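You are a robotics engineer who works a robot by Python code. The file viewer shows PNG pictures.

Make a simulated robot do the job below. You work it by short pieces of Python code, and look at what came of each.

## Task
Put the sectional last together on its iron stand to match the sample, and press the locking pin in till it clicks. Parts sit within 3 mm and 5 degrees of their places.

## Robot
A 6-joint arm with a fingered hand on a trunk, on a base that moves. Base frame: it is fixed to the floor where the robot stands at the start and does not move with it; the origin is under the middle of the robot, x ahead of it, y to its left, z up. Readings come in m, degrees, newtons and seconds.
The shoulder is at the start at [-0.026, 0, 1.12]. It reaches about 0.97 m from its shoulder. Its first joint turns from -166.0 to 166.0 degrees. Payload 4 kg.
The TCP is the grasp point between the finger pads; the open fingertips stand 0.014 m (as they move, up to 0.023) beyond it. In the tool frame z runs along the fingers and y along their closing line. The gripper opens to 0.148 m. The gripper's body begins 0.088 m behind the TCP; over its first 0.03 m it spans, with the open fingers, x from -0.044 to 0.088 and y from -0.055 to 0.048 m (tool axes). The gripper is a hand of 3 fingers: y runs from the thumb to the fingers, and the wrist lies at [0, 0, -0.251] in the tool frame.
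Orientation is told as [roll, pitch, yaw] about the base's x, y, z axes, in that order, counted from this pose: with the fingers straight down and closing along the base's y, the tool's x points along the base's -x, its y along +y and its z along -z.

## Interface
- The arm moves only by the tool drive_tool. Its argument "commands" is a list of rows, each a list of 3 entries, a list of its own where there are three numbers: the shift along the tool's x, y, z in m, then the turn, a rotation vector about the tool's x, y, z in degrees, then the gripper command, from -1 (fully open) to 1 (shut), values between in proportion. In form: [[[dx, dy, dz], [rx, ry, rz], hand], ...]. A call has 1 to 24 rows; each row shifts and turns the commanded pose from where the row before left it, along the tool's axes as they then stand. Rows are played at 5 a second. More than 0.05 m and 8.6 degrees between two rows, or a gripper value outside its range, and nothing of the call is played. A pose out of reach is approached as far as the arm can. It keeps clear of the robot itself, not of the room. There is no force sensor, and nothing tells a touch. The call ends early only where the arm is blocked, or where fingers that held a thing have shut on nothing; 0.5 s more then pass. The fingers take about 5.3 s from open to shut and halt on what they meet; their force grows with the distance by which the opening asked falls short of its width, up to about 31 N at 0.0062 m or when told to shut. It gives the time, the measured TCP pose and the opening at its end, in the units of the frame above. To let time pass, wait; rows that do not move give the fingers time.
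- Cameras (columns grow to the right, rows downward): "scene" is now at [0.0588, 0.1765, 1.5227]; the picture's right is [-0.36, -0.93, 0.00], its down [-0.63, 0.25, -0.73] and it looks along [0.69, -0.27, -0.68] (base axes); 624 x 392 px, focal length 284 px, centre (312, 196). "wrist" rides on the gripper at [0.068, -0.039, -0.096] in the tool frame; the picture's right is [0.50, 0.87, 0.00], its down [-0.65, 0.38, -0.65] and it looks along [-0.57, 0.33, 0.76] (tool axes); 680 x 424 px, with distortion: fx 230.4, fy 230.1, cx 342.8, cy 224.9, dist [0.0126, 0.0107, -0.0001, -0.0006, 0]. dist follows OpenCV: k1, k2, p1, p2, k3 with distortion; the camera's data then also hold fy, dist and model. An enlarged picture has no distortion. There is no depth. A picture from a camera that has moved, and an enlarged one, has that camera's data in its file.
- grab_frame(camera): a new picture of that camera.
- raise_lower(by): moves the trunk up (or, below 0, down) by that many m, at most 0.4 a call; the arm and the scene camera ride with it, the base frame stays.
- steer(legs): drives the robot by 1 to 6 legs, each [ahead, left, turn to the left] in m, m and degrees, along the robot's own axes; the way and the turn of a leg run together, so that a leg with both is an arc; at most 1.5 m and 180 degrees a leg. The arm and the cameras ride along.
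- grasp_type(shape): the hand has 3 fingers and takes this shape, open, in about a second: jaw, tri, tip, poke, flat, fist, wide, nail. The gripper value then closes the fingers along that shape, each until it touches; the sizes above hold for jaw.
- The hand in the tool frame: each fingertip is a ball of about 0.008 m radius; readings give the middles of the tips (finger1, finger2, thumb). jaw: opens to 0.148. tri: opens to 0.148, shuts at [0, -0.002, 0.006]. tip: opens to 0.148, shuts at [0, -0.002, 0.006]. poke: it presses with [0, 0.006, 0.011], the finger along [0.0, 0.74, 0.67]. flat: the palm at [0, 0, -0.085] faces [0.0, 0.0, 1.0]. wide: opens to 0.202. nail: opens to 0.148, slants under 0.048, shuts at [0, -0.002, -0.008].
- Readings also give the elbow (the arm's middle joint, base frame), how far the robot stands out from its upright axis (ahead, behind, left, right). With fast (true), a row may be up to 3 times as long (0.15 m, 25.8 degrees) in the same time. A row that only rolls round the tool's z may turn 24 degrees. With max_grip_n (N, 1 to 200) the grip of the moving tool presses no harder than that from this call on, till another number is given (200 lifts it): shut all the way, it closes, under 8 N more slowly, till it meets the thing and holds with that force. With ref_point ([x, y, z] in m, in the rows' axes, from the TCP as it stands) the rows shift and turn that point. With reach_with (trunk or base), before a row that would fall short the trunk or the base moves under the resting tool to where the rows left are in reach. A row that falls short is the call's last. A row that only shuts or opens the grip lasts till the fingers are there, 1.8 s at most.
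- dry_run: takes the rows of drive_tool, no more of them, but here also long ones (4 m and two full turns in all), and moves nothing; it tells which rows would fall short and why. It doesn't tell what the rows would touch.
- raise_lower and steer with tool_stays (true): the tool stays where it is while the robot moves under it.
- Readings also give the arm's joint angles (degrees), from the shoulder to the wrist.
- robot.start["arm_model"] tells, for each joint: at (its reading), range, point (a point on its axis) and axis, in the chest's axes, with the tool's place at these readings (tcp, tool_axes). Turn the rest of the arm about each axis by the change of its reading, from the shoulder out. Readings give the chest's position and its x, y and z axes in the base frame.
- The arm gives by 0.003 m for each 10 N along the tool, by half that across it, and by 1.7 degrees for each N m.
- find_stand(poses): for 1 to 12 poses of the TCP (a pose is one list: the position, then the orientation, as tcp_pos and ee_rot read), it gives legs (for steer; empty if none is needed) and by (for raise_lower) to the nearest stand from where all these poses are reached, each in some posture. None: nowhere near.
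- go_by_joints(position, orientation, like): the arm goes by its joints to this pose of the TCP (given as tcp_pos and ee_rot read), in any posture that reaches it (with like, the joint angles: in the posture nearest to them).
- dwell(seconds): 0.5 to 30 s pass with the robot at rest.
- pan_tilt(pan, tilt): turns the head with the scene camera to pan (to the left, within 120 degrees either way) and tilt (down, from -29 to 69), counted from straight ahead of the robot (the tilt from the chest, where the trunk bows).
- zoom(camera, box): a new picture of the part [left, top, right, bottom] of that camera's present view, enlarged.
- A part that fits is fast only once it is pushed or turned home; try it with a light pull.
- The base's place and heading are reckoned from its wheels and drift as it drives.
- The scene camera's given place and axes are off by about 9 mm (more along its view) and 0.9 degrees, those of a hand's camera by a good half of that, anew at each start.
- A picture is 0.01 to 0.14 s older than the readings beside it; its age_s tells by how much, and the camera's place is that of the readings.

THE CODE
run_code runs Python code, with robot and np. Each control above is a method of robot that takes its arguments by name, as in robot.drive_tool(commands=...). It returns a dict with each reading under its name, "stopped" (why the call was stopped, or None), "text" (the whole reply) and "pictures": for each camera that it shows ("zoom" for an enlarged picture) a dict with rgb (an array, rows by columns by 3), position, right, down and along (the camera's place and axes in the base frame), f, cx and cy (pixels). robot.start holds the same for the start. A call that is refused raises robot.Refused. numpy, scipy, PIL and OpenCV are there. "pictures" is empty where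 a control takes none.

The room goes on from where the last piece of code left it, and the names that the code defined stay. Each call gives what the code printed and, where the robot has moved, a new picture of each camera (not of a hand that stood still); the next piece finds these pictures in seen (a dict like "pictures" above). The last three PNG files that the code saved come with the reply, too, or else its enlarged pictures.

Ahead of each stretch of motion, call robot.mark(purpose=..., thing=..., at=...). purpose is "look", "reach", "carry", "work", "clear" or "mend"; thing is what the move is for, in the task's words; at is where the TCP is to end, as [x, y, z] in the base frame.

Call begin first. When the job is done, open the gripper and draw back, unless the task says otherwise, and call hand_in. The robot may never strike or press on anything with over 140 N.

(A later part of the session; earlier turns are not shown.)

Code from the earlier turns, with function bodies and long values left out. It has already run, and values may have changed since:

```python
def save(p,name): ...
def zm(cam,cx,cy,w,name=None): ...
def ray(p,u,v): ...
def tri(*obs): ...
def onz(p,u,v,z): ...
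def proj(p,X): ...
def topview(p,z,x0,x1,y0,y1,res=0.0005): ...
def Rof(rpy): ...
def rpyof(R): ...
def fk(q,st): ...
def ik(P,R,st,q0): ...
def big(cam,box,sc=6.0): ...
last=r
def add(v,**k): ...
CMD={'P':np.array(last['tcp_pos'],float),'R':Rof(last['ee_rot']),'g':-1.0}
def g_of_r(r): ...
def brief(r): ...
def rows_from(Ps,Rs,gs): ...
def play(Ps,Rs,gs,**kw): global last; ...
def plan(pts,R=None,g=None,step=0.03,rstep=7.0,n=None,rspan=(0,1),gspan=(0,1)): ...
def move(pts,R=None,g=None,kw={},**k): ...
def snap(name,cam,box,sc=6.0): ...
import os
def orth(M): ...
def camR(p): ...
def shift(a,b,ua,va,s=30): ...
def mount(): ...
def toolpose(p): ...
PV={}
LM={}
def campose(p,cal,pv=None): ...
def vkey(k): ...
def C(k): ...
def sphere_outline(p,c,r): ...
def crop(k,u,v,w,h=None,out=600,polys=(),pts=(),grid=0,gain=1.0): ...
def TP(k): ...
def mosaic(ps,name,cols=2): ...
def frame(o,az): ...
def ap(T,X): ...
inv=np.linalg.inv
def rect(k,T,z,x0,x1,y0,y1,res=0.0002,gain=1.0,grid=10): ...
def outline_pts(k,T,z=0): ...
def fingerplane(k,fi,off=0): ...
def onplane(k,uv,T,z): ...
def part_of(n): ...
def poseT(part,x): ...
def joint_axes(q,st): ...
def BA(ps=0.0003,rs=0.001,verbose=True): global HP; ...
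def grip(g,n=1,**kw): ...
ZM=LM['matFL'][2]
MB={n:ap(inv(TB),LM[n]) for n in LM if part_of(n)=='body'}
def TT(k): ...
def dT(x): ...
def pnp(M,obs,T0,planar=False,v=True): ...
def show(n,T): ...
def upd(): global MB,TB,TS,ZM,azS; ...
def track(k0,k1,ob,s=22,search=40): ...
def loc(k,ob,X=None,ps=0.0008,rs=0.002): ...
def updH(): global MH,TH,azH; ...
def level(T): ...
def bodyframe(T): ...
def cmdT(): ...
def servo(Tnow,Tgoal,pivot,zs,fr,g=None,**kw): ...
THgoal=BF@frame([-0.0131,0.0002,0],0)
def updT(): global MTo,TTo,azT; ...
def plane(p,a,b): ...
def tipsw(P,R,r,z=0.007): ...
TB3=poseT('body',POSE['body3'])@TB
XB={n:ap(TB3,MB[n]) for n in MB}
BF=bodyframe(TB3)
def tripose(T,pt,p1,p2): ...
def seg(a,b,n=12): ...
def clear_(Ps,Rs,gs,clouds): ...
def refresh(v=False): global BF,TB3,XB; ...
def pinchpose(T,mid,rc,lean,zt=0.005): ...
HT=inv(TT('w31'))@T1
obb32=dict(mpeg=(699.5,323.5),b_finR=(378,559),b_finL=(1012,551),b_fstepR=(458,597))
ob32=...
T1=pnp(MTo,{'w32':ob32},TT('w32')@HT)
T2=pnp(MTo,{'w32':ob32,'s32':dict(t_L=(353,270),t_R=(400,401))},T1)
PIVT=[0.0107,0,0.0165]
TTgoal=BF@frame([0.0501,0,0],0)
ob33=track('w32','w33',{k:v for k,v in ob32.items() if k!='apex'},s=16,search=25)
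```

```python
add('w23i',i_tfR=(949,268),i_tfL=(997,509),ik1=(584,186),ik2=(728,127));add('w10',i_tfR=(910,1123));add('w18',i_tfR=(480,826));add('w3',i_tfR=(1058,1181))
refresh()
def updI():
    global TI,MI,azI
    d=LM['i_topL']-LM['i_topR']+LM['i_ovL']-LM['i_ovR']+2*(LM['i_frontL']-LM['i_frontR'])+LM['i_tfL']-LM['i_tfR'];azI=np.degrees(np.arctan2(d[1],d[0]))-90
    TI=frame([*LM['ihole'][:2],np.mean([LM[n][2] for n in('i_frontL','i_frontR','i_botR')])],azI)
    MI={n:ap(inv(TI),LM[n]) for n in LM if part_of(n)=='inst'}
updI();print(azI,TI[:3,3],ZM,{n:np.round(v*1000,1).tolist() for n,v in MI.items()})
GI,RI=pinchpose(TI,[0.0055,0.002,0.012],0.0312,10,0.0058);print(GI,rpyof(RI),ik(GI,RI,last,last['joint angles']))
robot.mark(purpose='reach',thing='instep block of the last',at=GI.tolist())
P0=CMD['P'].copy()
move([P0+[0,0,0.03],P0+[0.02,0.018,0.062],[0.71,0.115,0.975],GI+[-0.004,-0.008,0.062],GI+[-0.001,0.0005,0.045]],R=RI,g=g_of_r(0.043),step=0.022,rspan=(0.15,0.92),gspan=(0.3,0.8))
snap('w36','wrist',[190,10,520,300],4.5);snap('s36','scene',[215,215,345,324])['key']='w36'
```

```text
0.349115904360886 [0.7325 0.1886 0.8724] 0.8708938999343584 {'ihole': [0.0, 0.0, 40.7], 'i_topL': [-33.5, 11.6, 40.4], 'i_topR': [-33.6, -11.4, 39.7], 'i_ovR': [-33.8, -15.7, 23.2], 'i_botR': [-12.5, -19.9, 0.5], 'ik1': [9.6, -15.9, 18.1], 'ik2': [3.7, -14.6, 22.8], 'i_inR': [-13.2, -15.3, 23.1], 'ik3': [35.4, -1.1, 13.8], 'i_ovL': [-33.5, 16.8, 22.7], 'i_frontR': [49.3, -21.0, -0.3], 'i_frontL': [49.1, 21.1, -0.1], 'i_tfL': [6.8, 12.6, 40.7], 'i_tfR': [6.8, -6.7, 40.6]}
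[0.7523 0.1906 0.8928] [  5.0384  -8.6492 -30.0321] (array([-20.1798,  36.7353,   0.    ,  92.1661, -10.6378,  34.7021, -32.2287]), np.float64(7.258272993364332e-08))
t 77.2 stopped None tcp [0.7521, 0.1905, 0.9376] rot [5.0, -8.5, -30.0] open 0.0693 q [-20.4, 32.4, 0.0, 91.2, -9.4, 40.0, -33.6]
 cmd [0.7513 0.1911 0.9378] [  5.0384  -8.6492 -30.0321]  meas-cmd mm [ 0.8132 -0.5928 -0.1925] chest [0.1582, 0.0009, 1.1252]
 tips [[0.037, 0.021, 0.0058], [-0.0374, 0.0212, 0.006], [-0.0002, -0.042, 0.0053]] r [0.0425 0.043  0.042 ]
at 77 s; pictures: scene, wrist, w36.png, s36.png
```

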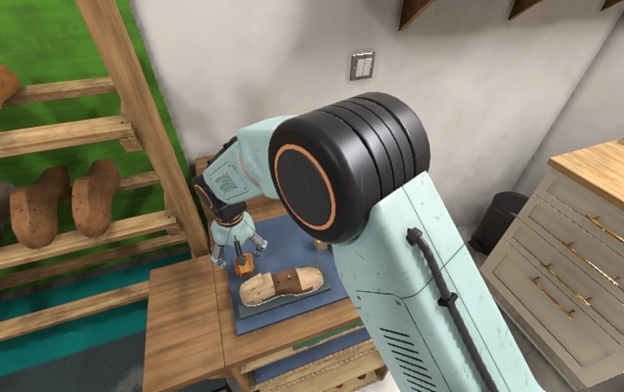

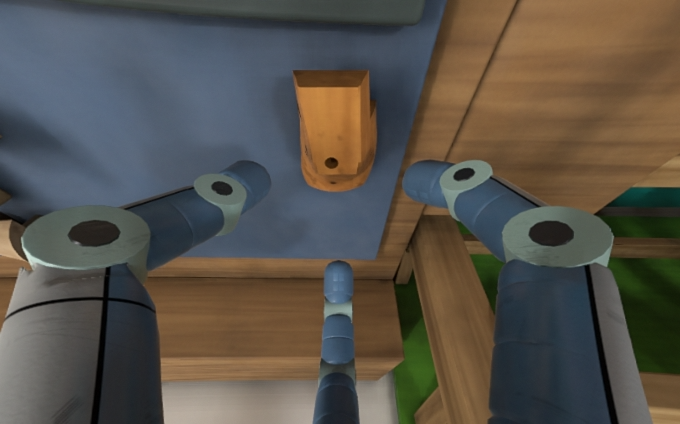

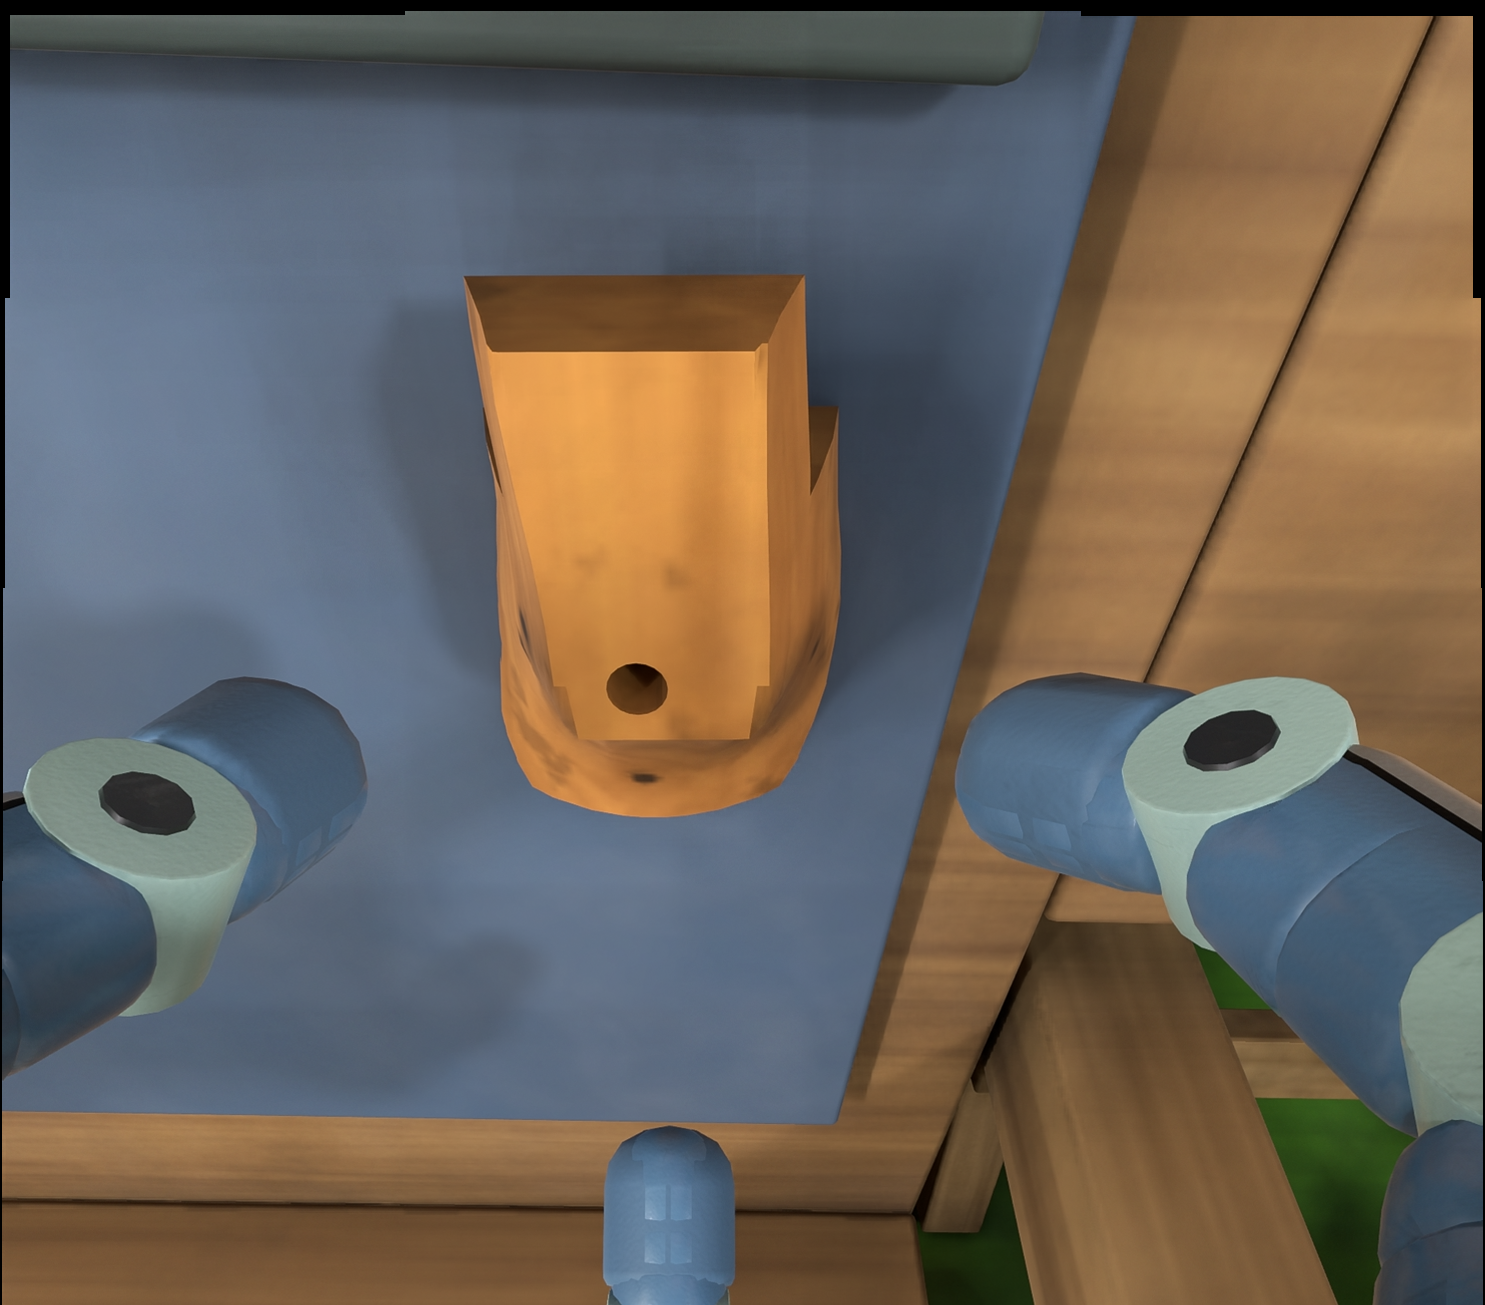

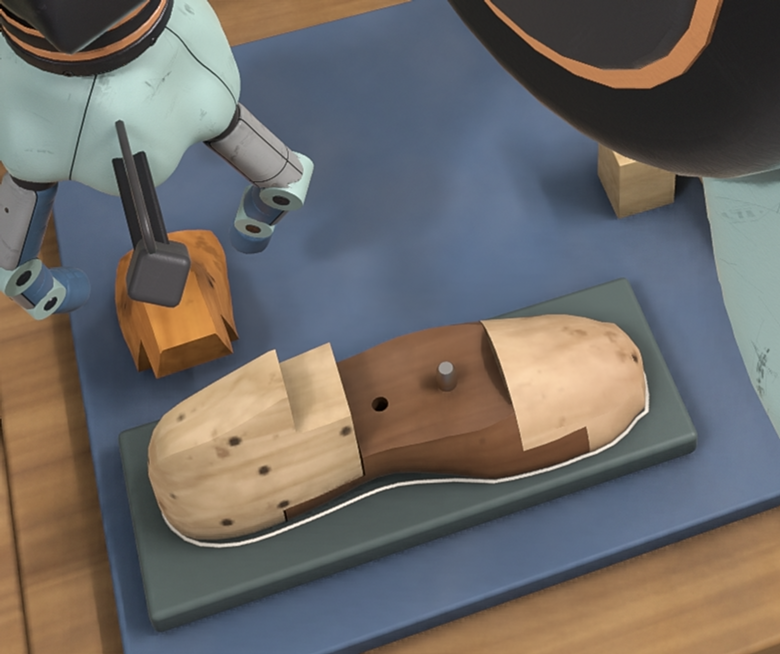

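```python
ob36=dict(i_ovR=(464,275),i_ovL=(805,275),ihole=(637,689),i_tfR=(579,740),i_tfL=(749,739),ik3=(644,778),i_inR=(502,493),i_inL=(811,494),i_botL=(838,406),i_trR=(493,352),i_trL=(755,351))
add('w36',**ob36,matBL=(838,1123))
refresh();updI();print(azI,TI[:3,3],PV[vkey('w36')]*1000,{n:np.round(v*1000,1).tolist() for n,v in MI.items()})
GI,RI=pinchpose(TI,[0.0055,0.0012,0.012],0.0312,10,0.0058)
bias=TT('w36')[:3,3]-CMD['P'];print('bias',bias*1000)
G_=GI-bias*0.8
move([G_+[0,0,0.02],G_],R=RI,g=g_of_r(0.0395),step=0.012)
snap('w37','wrist',[190,10,520,300],4.5);
```

```text
0.4665402757562447 [0.7325 0.1888 0.8721] [ 0.6294 -0.3421 -0.1194 -0.1854 -0.0345 -0.0305] {'ihole': [0.0, 0.0, 40.7], 'i_topL': [-33.5, 11.7, 40.3], 'i_topR': [-33.6, -11.3, 39.7], 'i_ovR': [-33.8, -15.5, 23.0], 'i_botR': [-12.5, -19.9, 0.4], 'ik1': [9.5, -15.9, 18.1], 'ik2': [3.6, -14.6, 22.8], 'i_inR': [-12.9, -15.0, 22.8], 'ik3': [35.4, -1.2, 13.9], 'i_ovL': [-33.7, 16.7, 22.8], 'i_frontR': [49.3, -21.1, -0.3], 'i_frontL': [49.1, 20.9, -0.1], 'i_tfL': [6.8, 12.5, 40.7], 'i_tfR': [6.8, -6.9, 40.7]}
bias [0.0245 0.4471 0.551 ]
t 78.8 stopped None tcp [0.7525, 0.1885, 0.8915] rot [5.1, -8.6, -30.1] open 0.0639 q [-19.9, 36.8, 0.0, 92.0, -10.3, 34.8, -32.8]
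 cmd [0.7522 0.1896 0.8921] [  5.0384  -8.6492 -29.9147]  meas-cmd mm [ 0.2506 -1.0978 -0.5788] chest [0.1581, 0.0009, 1.1252]
 tips [[0.0345, 0.0193, 0.0058], [-0.0336, 0.0204, 0.0066], [0.0001, -0.0398, 0.0058]] r [0.0395 0.0393 0.0398]
at 79 s; pictures: scene, wrist, w37.png
```

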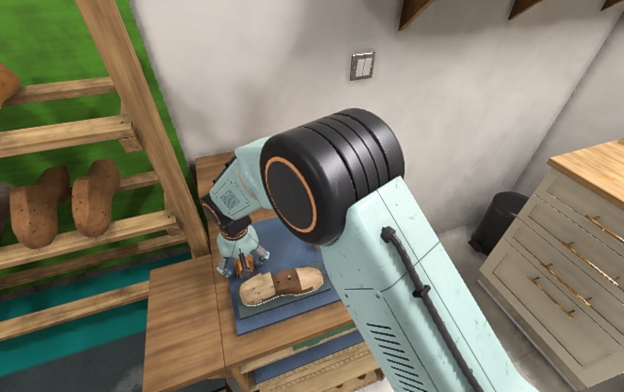

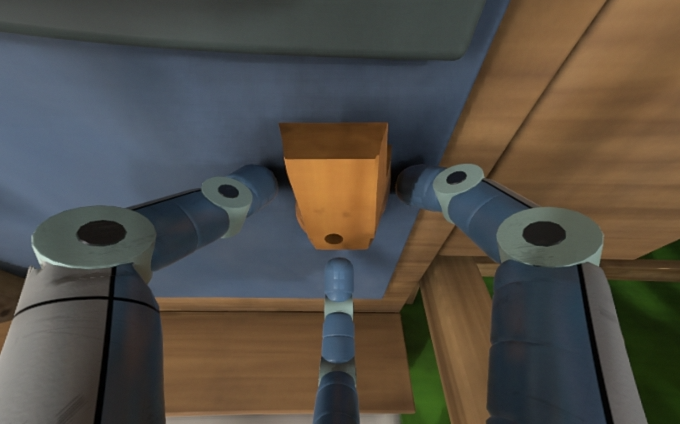

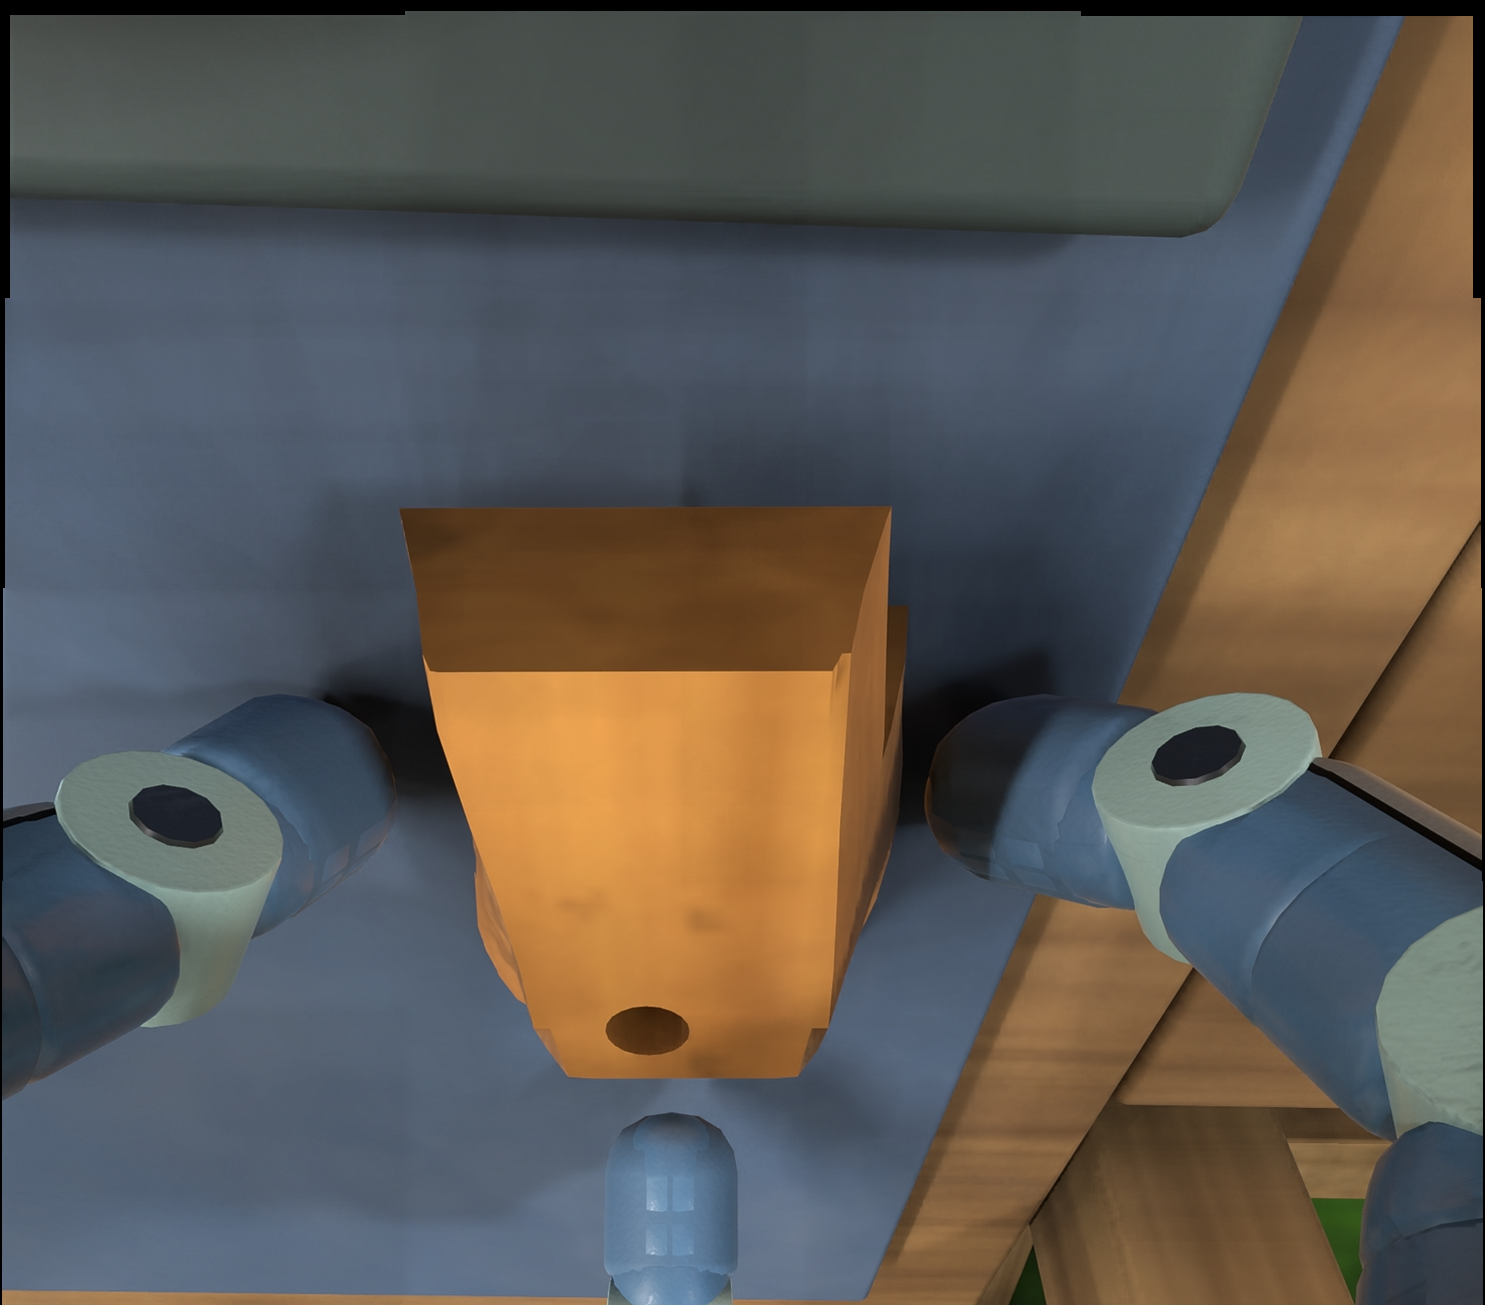

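```python
ob37=dict(i_ovR=(400,508),i_ovL=(892,505),ihole=(647.5,1030.5),i_tfR=(569,1078),i_tfL=(798,1077),i_inL=(884,757),i_botL=(907,606),i_trR=(434,672),i_trL=(832,670))
add('w37',**ob37)
refresh();updI();print(azI,{n:np.round(MI[n]*1000,1).tolist() for n in ob37})
print(ap(inv(TI),tipsw(*TP('w37'),0.0312,0.0058))*1000)
grip(g_of_r(0.0285),max_grip_n=6)
snap('w38','wrist',[190,10,520,300],4.5);snap('s38','scene',[195,205,299,295])['key']='w38'
ob38=track('w37','w38',ob37,s=16,search=50);print(ob38)
if len(ob38)>=4:
    T1=pnp(MI,{'w38':ob38},TI);show('moved',inv(TI)@T1);print(ap(inv(T1)@TT('w38'),np.array(last['fingertips']))*1000)
```

```text
0.48003589897130894 {'i_ovR': [-33.8, -15.4, 23.0], 'i_ovL': [-33.6, 16.7, 22.7], 'ihole': [0.0, 0.0, 40.7], 'i_tfR': [6.8, -6.9, 40.7], 'i_tfL': [6.8, 12.5, 40.7], 'i_inL': [-12.3, 19.2, 22.2], 'i_botL': [-12.5, 24.0, 0.3], 'i_trR': [-33.7, -10.5, 40.8], 'i_trL': [-33.6, 11.3, 40.7]}
[[  5.7246  27.262   11.2809]
 [ 51.7436   0.081   19.3031]
 [  5.515  -26.7475  11.1718]]
t 80.2 stopped None tcp [0.7526, 0.1886, 0.8919] rot [5.1, -8.7, -30.1] open 0.0445 q [-19.9, 36.8, 0.0, 92.1, -10.3, 34.7, -32.7]
 cmd [0.7522 0.1896 0.8921] [  5.0384  -8.6492 -29.9147]  meas-cmd mm [ 0.3506 -0.9978 -0.1788] chest [0.1581, 0.0009, 1.1252]
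 tips [[0.0252, 0.0162, 0.0065], [-0.022, 0.0134, 0.0047], [0.0001, -0.0308, 0.0061]] r [0.03   0.0258 0.0308]
{'i_ovR': (391.9, 523.9), 'i_ovL': (874.8, 529.6), 'ihole': (631.5, 1035.7), 'i_tfR': (552.6, 1084.3), 'i_tfL': (805.9, 1038.0), 'i_inL': (866.1, 770.9), 'i_trR': (424.8, 690.9), 'i_trL': (813.0, 694.5)}
pnp rms 13.04 max 44.5
moved [ 1.53 -2.1  -0.25] mm [-0.04  0.35 -0.91] deg
[[  5.8165  28.3345  11.5449]
 [ 44.6691   2.8036  20.352 ]
 [  4.7184 -24.938   11.5003]]
at 80 s; pictures: scene, wrist, w38.png, s38.png
```

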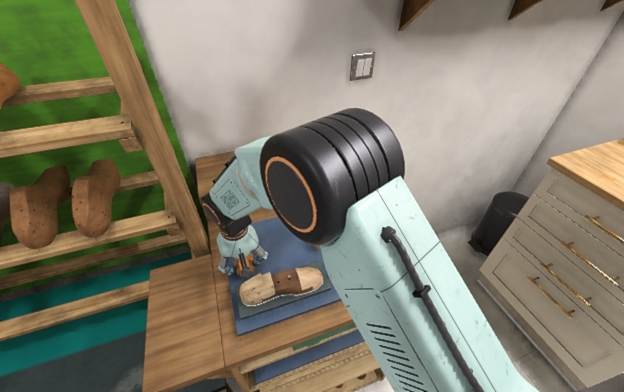

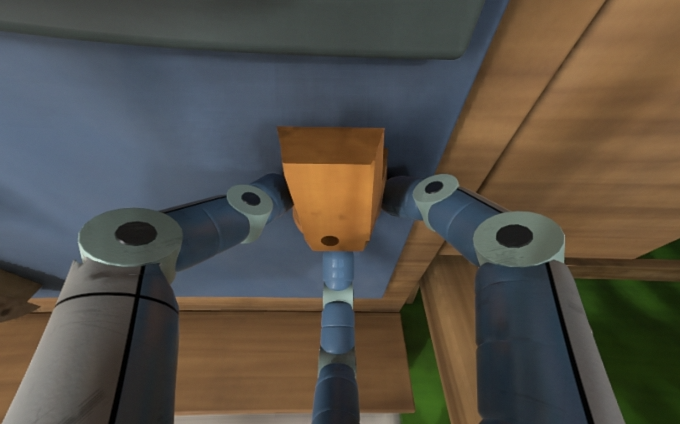

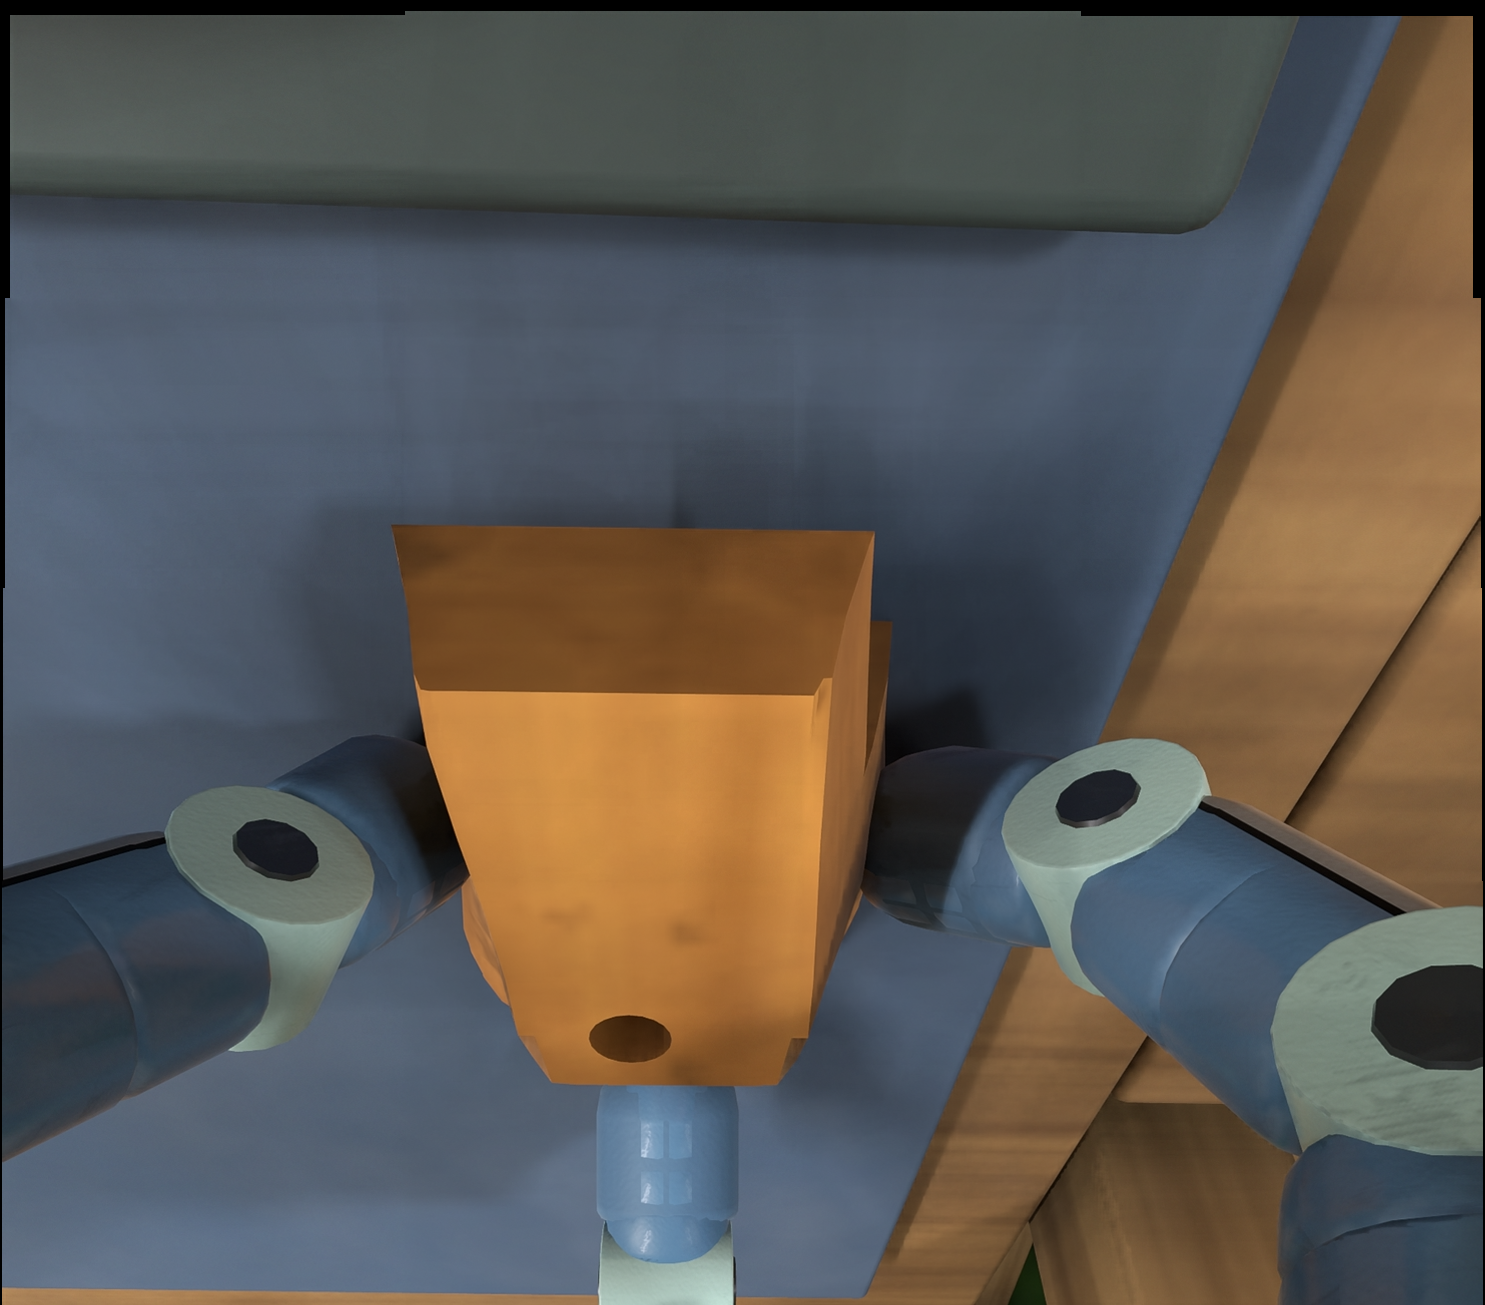

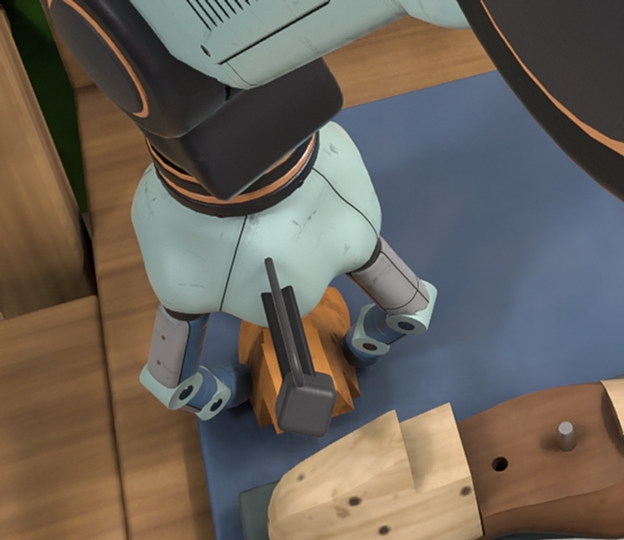

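```python
ob38=dict(i_ovR=(391,524),i_ovL=(875,531),ihole=(630,1039),i_tfR=(553,1083),i_tfL=(779,1086),i_inL=(865,773),i_botL=(892,621),i_trR=(423,690),i_trL=(814,696))
T1=pnp(MI,{'w38':ob38},TI);HI=inv(TT('w38'))@T1
TIgoal=BF@frame([0,0,0.0294],0)
Tg=TIgoal@inv(HI);print(Tg[:3,3],rpyof(Tg[:3,:3]),ik(Tg[:3,3],Tg[:3,:3],last,[-15,25,0,110,-15,40,60]))
robot.mark(purpose='carry',thing='instep block of the last',at=Tg[:3,3].tolist())
move([CMD['P']+[0,0,0.010]],n=4)
snap('w39','wrist',[190,10,520,300],4.5)
ob39=track('w38','w39',ob38,s=16,search=25);print({n:np.round(np.subtract(ob39[n],ob38[n]),1).tolist() for n in ob39})
```

```text
pnp rms 0.58 max 1.2
[0.6441 0.105  0.9337] [   5.1627   -8.7978 -120.6708] (array([-18.4238,  24.0376,   0.    , 108.3894, -17.3939,  44.7199,  61.5635]), np.float64(2.3783714595973835e-10))
t 81.4 stopped None tcp [0.7528, 0.1891, 0.9026] rot [5.1, -8.6, -30.1] open 0.0428 q [-20.0, 35.8, 0.0, 91.9, -10.0, 36.0, -33.0]
 cmd [0.7522 0.1896 0.9021] [  5.0384  -8.6492 -29.9147]  meas-cmd mm [ 0.5506 -0.4978  0.5212] chest [0.1581, 0.0009, 1.1252]
 tips [[0.0257, 0.0167, 0.0053], [-0.0199, 0.0113, 0.0037], [0.0001, -0.0308, 0.0061]] r [0.0306 0.0229 0.0308]
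{'ihole': [-10.0, 15.4], 'i_inL': [-8.9, 16.9], 'i_botL': [-3.4, -7.2]}
at 81 s; pictures: scene, wrist, w39.png
```

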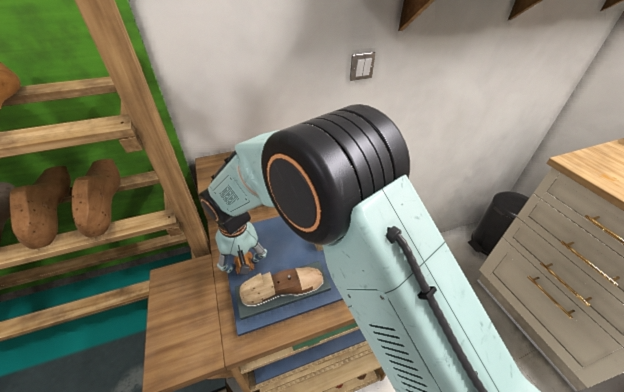

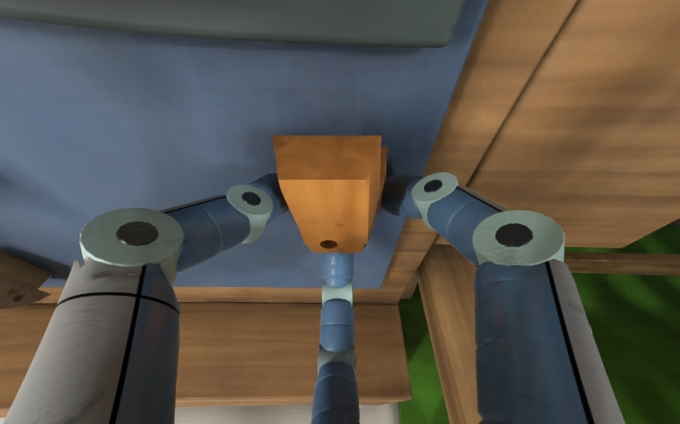

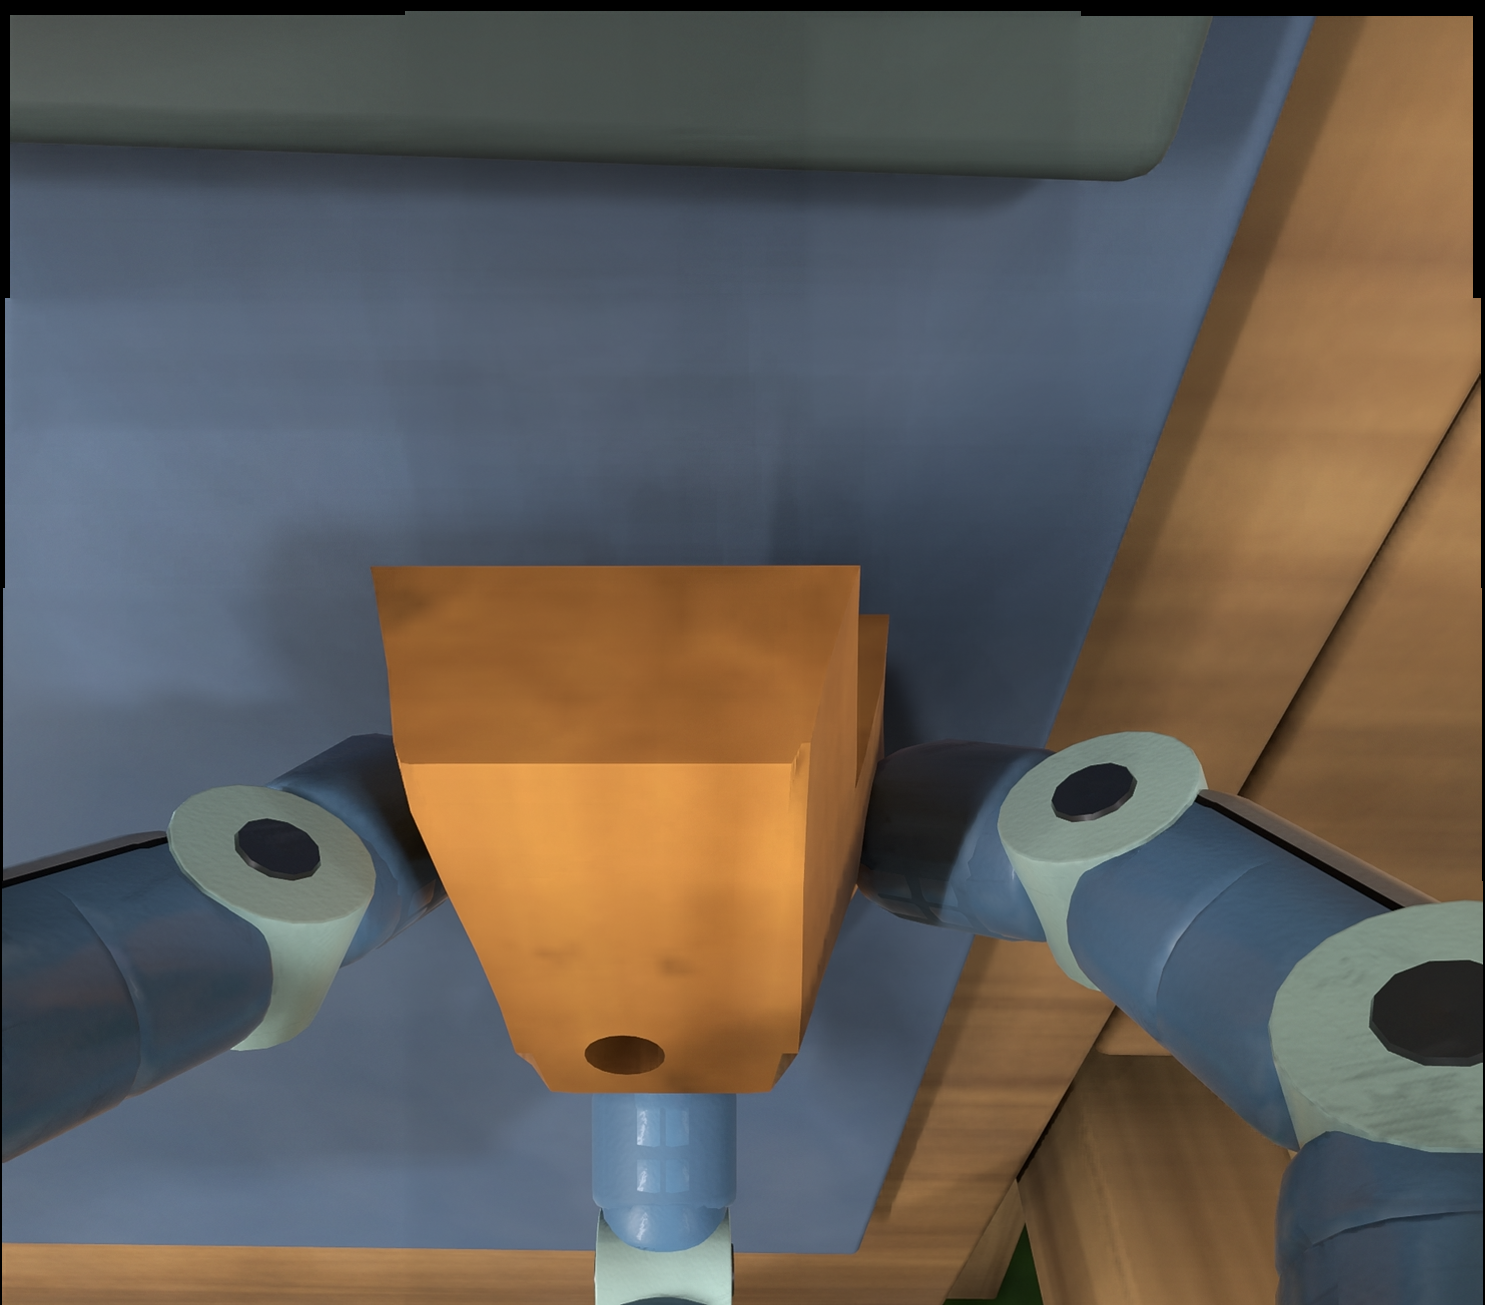

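```python
ob39=dict(i_ovR=(370,566),i_ovL=(860,565),ihole=(624.5,1055),i_tfR=(552,1091),i_tfL=(771,1092),i_inL=(856,789),i_botL=(889,614),i_trR=(402,764),i_trL=(790,764))
T1=pnp(MI,{'w39':ob39},T1);show('moved',inv(TI)@T1);print(ap(inv(T1)@TT('w39'),np.array(last['fingertips']))*1000)
print('front end over mat',ap(inv(TI)@T1,[0.049,0,0])*1000)
```

```text
pnp rms 0.79 max 2.5
moved [-0.42 -2.02 11.07] mm [0.36 5.36 0.16] deg
[[  5.9498  29.4004  12.7596]
 [ 40.861    1.8006  24.1849]
 [  4.3526 -24.5337  11.8635]]
front end over mat [48.3637 -1.8894  6.4897]
at 81 s; pictures: none, as the robot has not moved
```

```python
HI=inv(TT('w39'))@T1
Tg=TIgoal@inv(HI);print(Tg[:3,3],rpyof(Tg[:3,:3]),ik(Tg[:3,3],Tg[:3,:3],last,[-15,25,0,110,-15,40,60]))
robot.mark(purpose='carry',thing='instep block of the last',at=Tg[:3,3].tolist())
H=Tg[:3,3]+[-0.0008,-0.002,0.019]
move([[0.75,0.175,0.935],[0.715,0.118,0.968],H+[0.02,-0.004,0.021],H+[0.002,-0.001,0.011],H],R=Tg[:3,:3],n=19,rspan=(0.08,0.8))
snap('w40','wrist',[190,10,520,300],4.5);snap('s40','scene',[220,215,335,324])['key']='w40'
```

```text
[0.6442 0.1058 0.9355] [   7.5352  -13.4044 -122.3193] (array([-20.865 ,  25.6401,   0.    , 106.2601, -22.4735,  49.2804,  68.3628]), np.float64(5.027402228002977e-14))
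t 85.6 stopped None tcp [0.6434, 0.1038, 0.9549] rot [7.5, -13.5, -122.5] open 0.0432 q [-20.7, 23.6, 0.0, 105.7, -21.7, 51.8, 67.1]
 cmd [0.6434 0.1038 0.9545] [   7.5352  -13.4044 -122.3193]  meas-cmd mm [0.0029 0.0296 0.4362] chest [0.1582, 0.0009, 1.1252]
 tips [[0.0263, 0.0145, 0.0064], [-0.018, 0.0106, 0.0037], [0.0001, -0.0308, 0.0061]] r [0.03   0.0209 0.0308]
at 86 s; pictures: scene, wrist, w40.png, s40.png
```

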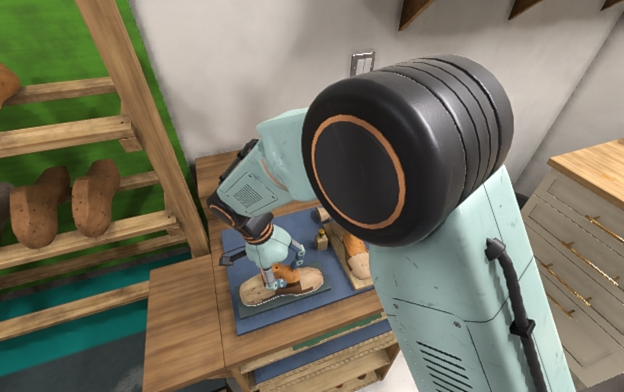

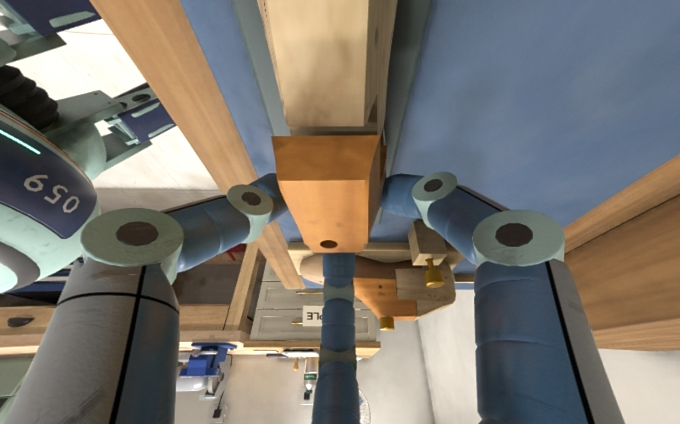

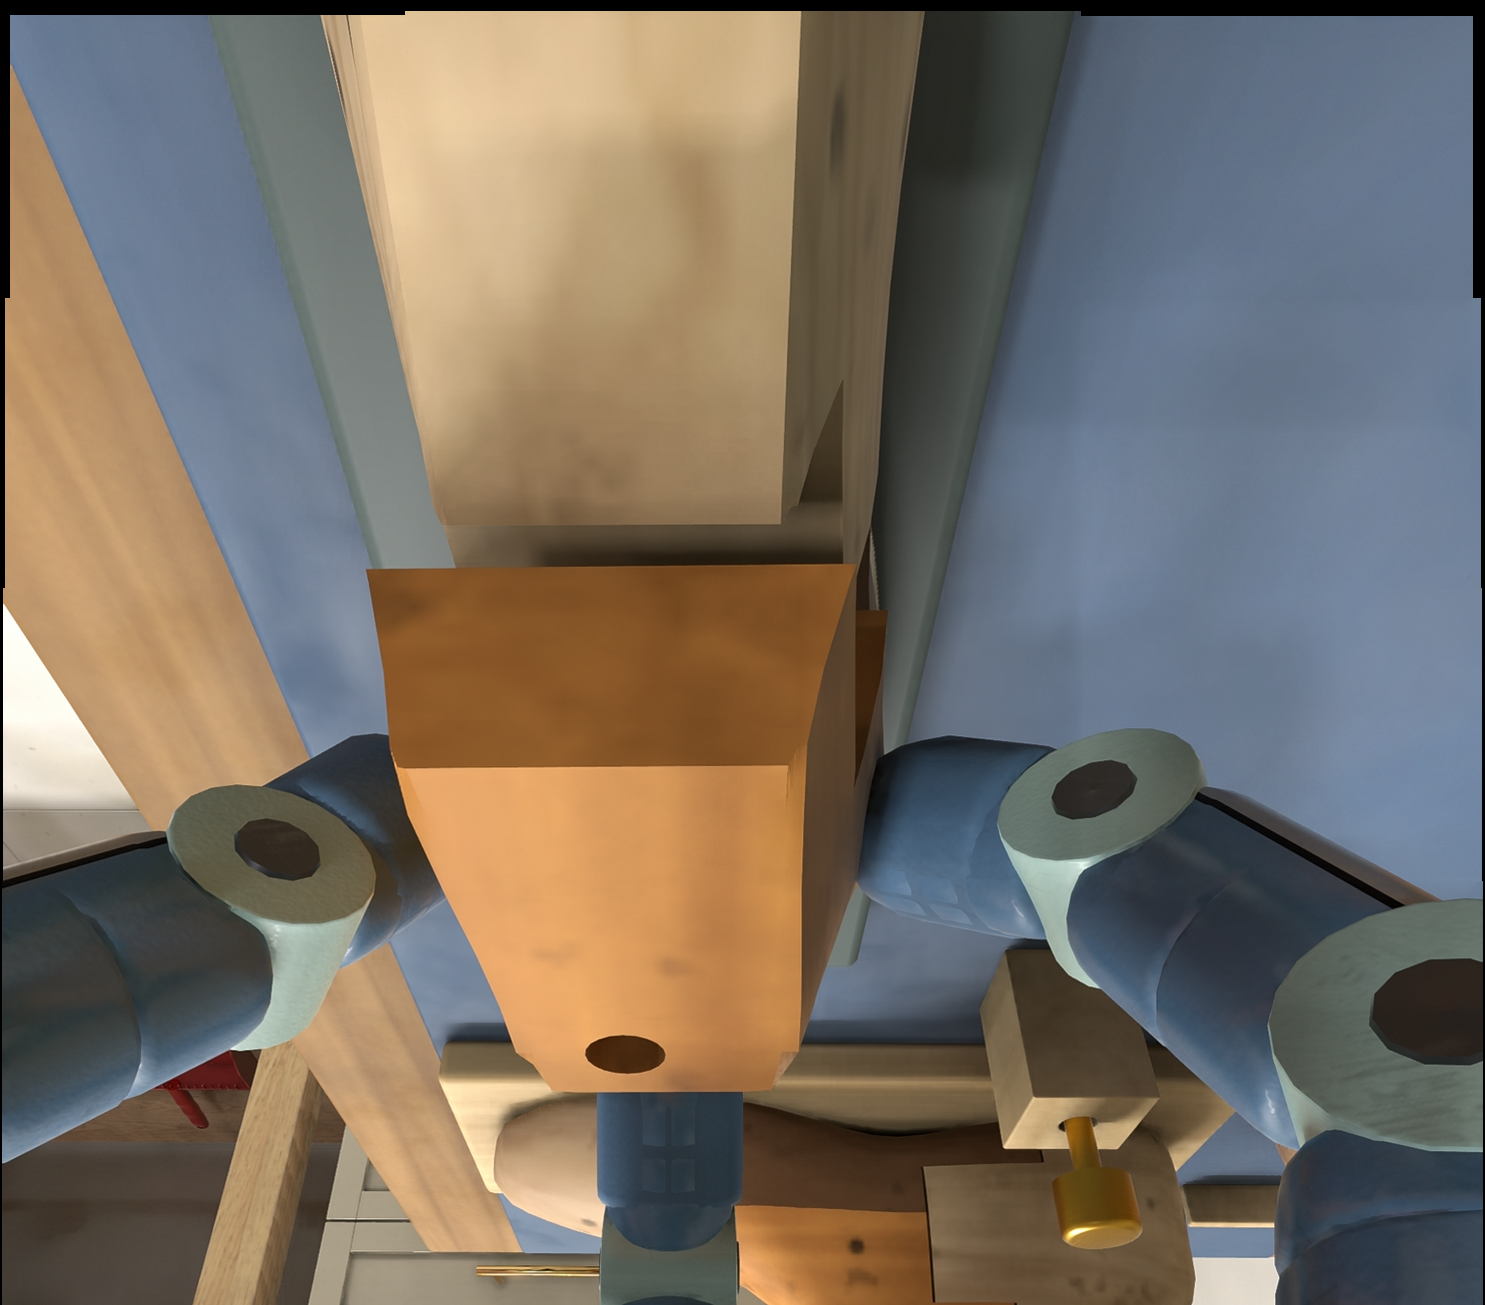

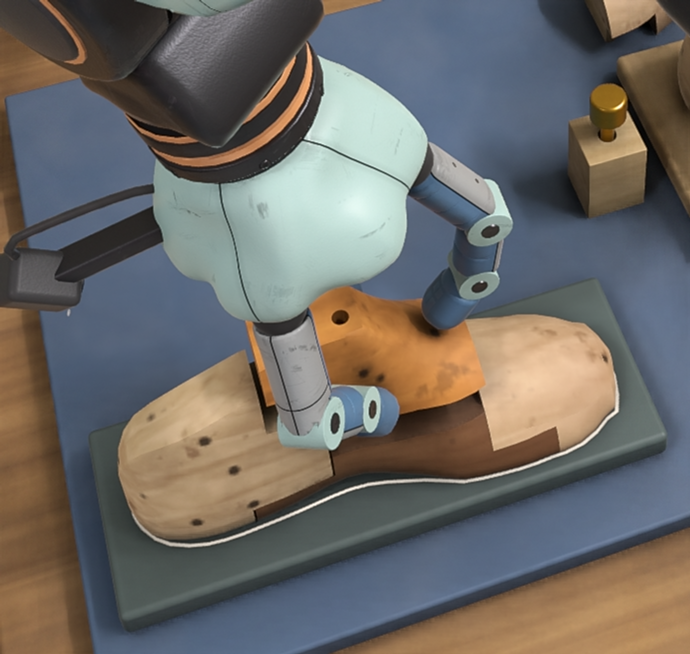

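```python
obh18=dict(h_botR=(527,279),h_ledR=(526,398),h_ledL=(430,579),h_inR=(652,460),h_inL=(552,614),h_topR=(655,549),h_topL=(577,657),hk4=(547,377.5),hk5=(723,444),hk6=(763.5,541.5),hk7=(694,359.5),hk9=(781,651),hk3=(631,515))
Th=pnp(MH,{'w18':obh18},THgoal);show('heel',inv(BF)@Th)
XH={n:ap(Th,MH[n]) for n in MH};XX={**LM,**XH}
loc('w40',dict(h_topR=(444,524),h_topL=(784,522),h_inL=(843,380),pb1=(1030,1097),pb2=(1004,1148),pb3=(1119,1150)),XX)
ob40=dict(i_ovR=(366,569),i_ovL=(855,563),ihole=(625,1054.5),i_tfR=(554,1091),i_tfL=(772,1090),i_inL=(855,786),i_botL=(887,610),i_trR=(398,768),i_trL=(786,764))
o=track('s32','s40',dict(hk4=(225,401),hk5=(144,440),hk6=(114,411),hk7=(163,474)),s=8,search=4);print(o)
loc('s40',o,XX,0.0005,0.001)
T1=pnp(MI,{'w40':ob40},TT('w40')@HI);show('inst',inv(BF)@T1)
T2=pnp(MI,{'w40':ob40,'s40':dict(ihole=(340.5,317.5),ik1=(379,378),ik2=(365,374),i_frontR=(486,386))},T1);show('inst',inv(BF)@T2)
PIVI=[0.028,0,0]
for T in(T1,T2): print('mouth',ap(inv(BF)@T,PIVI)*1000,'ov',ap(inv(BF)@T,[MI['i_ovR'],MI['i_ovL']])*1000)
print(ap(inv(BF),[XH[n] for n in('h_inR','h_inL','h_topR','h_topL')])*1000)
sv=PV.pop(vkey('w40'));T0=pnp(MI,{'w40':ob40},T1);show('no loc',inv(BF)@T0);PV[vkey('w40')]=sv
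```

```text
pnp rms 0.77 max 2.6
heel [-13.63   0.3    0.26] mm [-0.07  0.37 -0.17] deg
loc w40 [1.18 0.6  0.97 2.26 4.64 3.46] max res 3.4
{'hk5': (234.1, 470.1), 'hk6': (204.1, 441.1), 'hk7': (253.1, 504.1)}
loc s40 [ 0.02 -0.15  0.01 -0.32 -0.05 -0.23] max res 0.6
pnp rms 0.74 max 2.0
inst [ 1.34 -0.2  48.83] mm [-0.65  0.33  0.46] deg
pnp rms 0.99 max 2.7
inst [ 1.33 -0.23 48.8 ] mm [-0.66  0.37  0.41] deg
mouth [29.338   0.0267 48.6673] ov [[-32.1739 -15.6446  72.1762]
 [-32.3069  16.5154  71.5721]]
mouth [29.3323 -0.0256 48.6164] ov [[-32.1773 -15.6423  72.1677]
 [-32.2848  16.5177  71.5567]]
[[-34.443  -15.4975  53.1602]
 [-34.6769  16.5876  52.7943]
 [-34.4031 -10.1789  70.862 ]
 [-34.378   11.7696  70.1279]]
pnp rms 0.74 max 2.0
no loc [ 2.12 -1.24 47.99] mm [-0.38  0.2   0.26] deg
at 86 s; pictures: none, as the robot has not moved
```

```python
goal=TIgoal.copy();goal[0,3]-=0.0007
r=servo(T2,goal,PIVI,[0.0187,0.0175,0.0145,0.011,0.008,0.0055],[0.6,1,1,1,1,1])
snap('w41','wrist',[190,10,520,300],4.5)
ob41=track('w40','w41',{k:ob40[k] for k in('ihole','i_trR','i_trL','i_inL')},s=14,search=25);dd={n:np.round(np.subtract(ob41[n],ob40[n]),1).tolist() for n in ob41};print(dd)
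if r['tcp_pos'][2]-CMD['P'][2]<0.0018 and len(dd)>=2 and np.abs(list(dd.values())).max()<12:
    robot.mark(purpose='work',thing='instep block of the last',at=(CMD['P']-[0,0,0.0055]).tolist())
    move([CMD['P']-[0,0,0.007]],n=4)
    snap('w42','wrist',[190,10,520,300],4.5);os.remove('w41.png')
snap('s42','scene',[220,215,335,324])['key']='w42'
```

```text
t 87.3 stopped None tcp [0.6431, 0.1048, 0.9404] rot [8.0, -13.4, -122.7] open 0.0436 q [-21.0, 24.8, 0.0, 106.5, -22.8, 49.8, 68.8]
 cmd [0.6426 0.1052 0.9407] [   8.3102  -13.3691 -122.9123]  meas-cmd mm [ 0.5262 -0.4326 -0.3012] chest [0.1581, 0.0009, 1.1252]
 tips [[0.0262, 0.0162, 0.0059], [-0.018, 0.0106, 0.0037], [-0.0003, -0.0303, 0.0051]] r [0.0308 0.0209 0.0303]
{'i_trR': [9.7, 9.1], 'i_trL': [10.9, 3.0], 'i_inL': [5.2, -2.6]}
t 88.5 stopped None tcp [0.6427, 0.1048, 0.936] rot [8.2, -13.4, -123.1] open 0.0443 q [-20.9, 25.4, 0.0, 106.6, -23.0, 49.1, 69.5]
 cmd [0.6426 0.1052 0.9337] [   8.3102  -13.3691 -122.9123]  meas-cmd mm [ 0.1262 -0.4326  2.2988] chest [0.158, 0.0009, 1.1252]
 tips [[0.0262, 0.0162, 0.0059], [-0.0185, 0.0109, 0.0037], [-0.0003, -0.0303, 0.0051]] r [0.0308 0.0215 0.0303]
at 89 s; pictures: scene, wrist, w42.png, s42.png
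```

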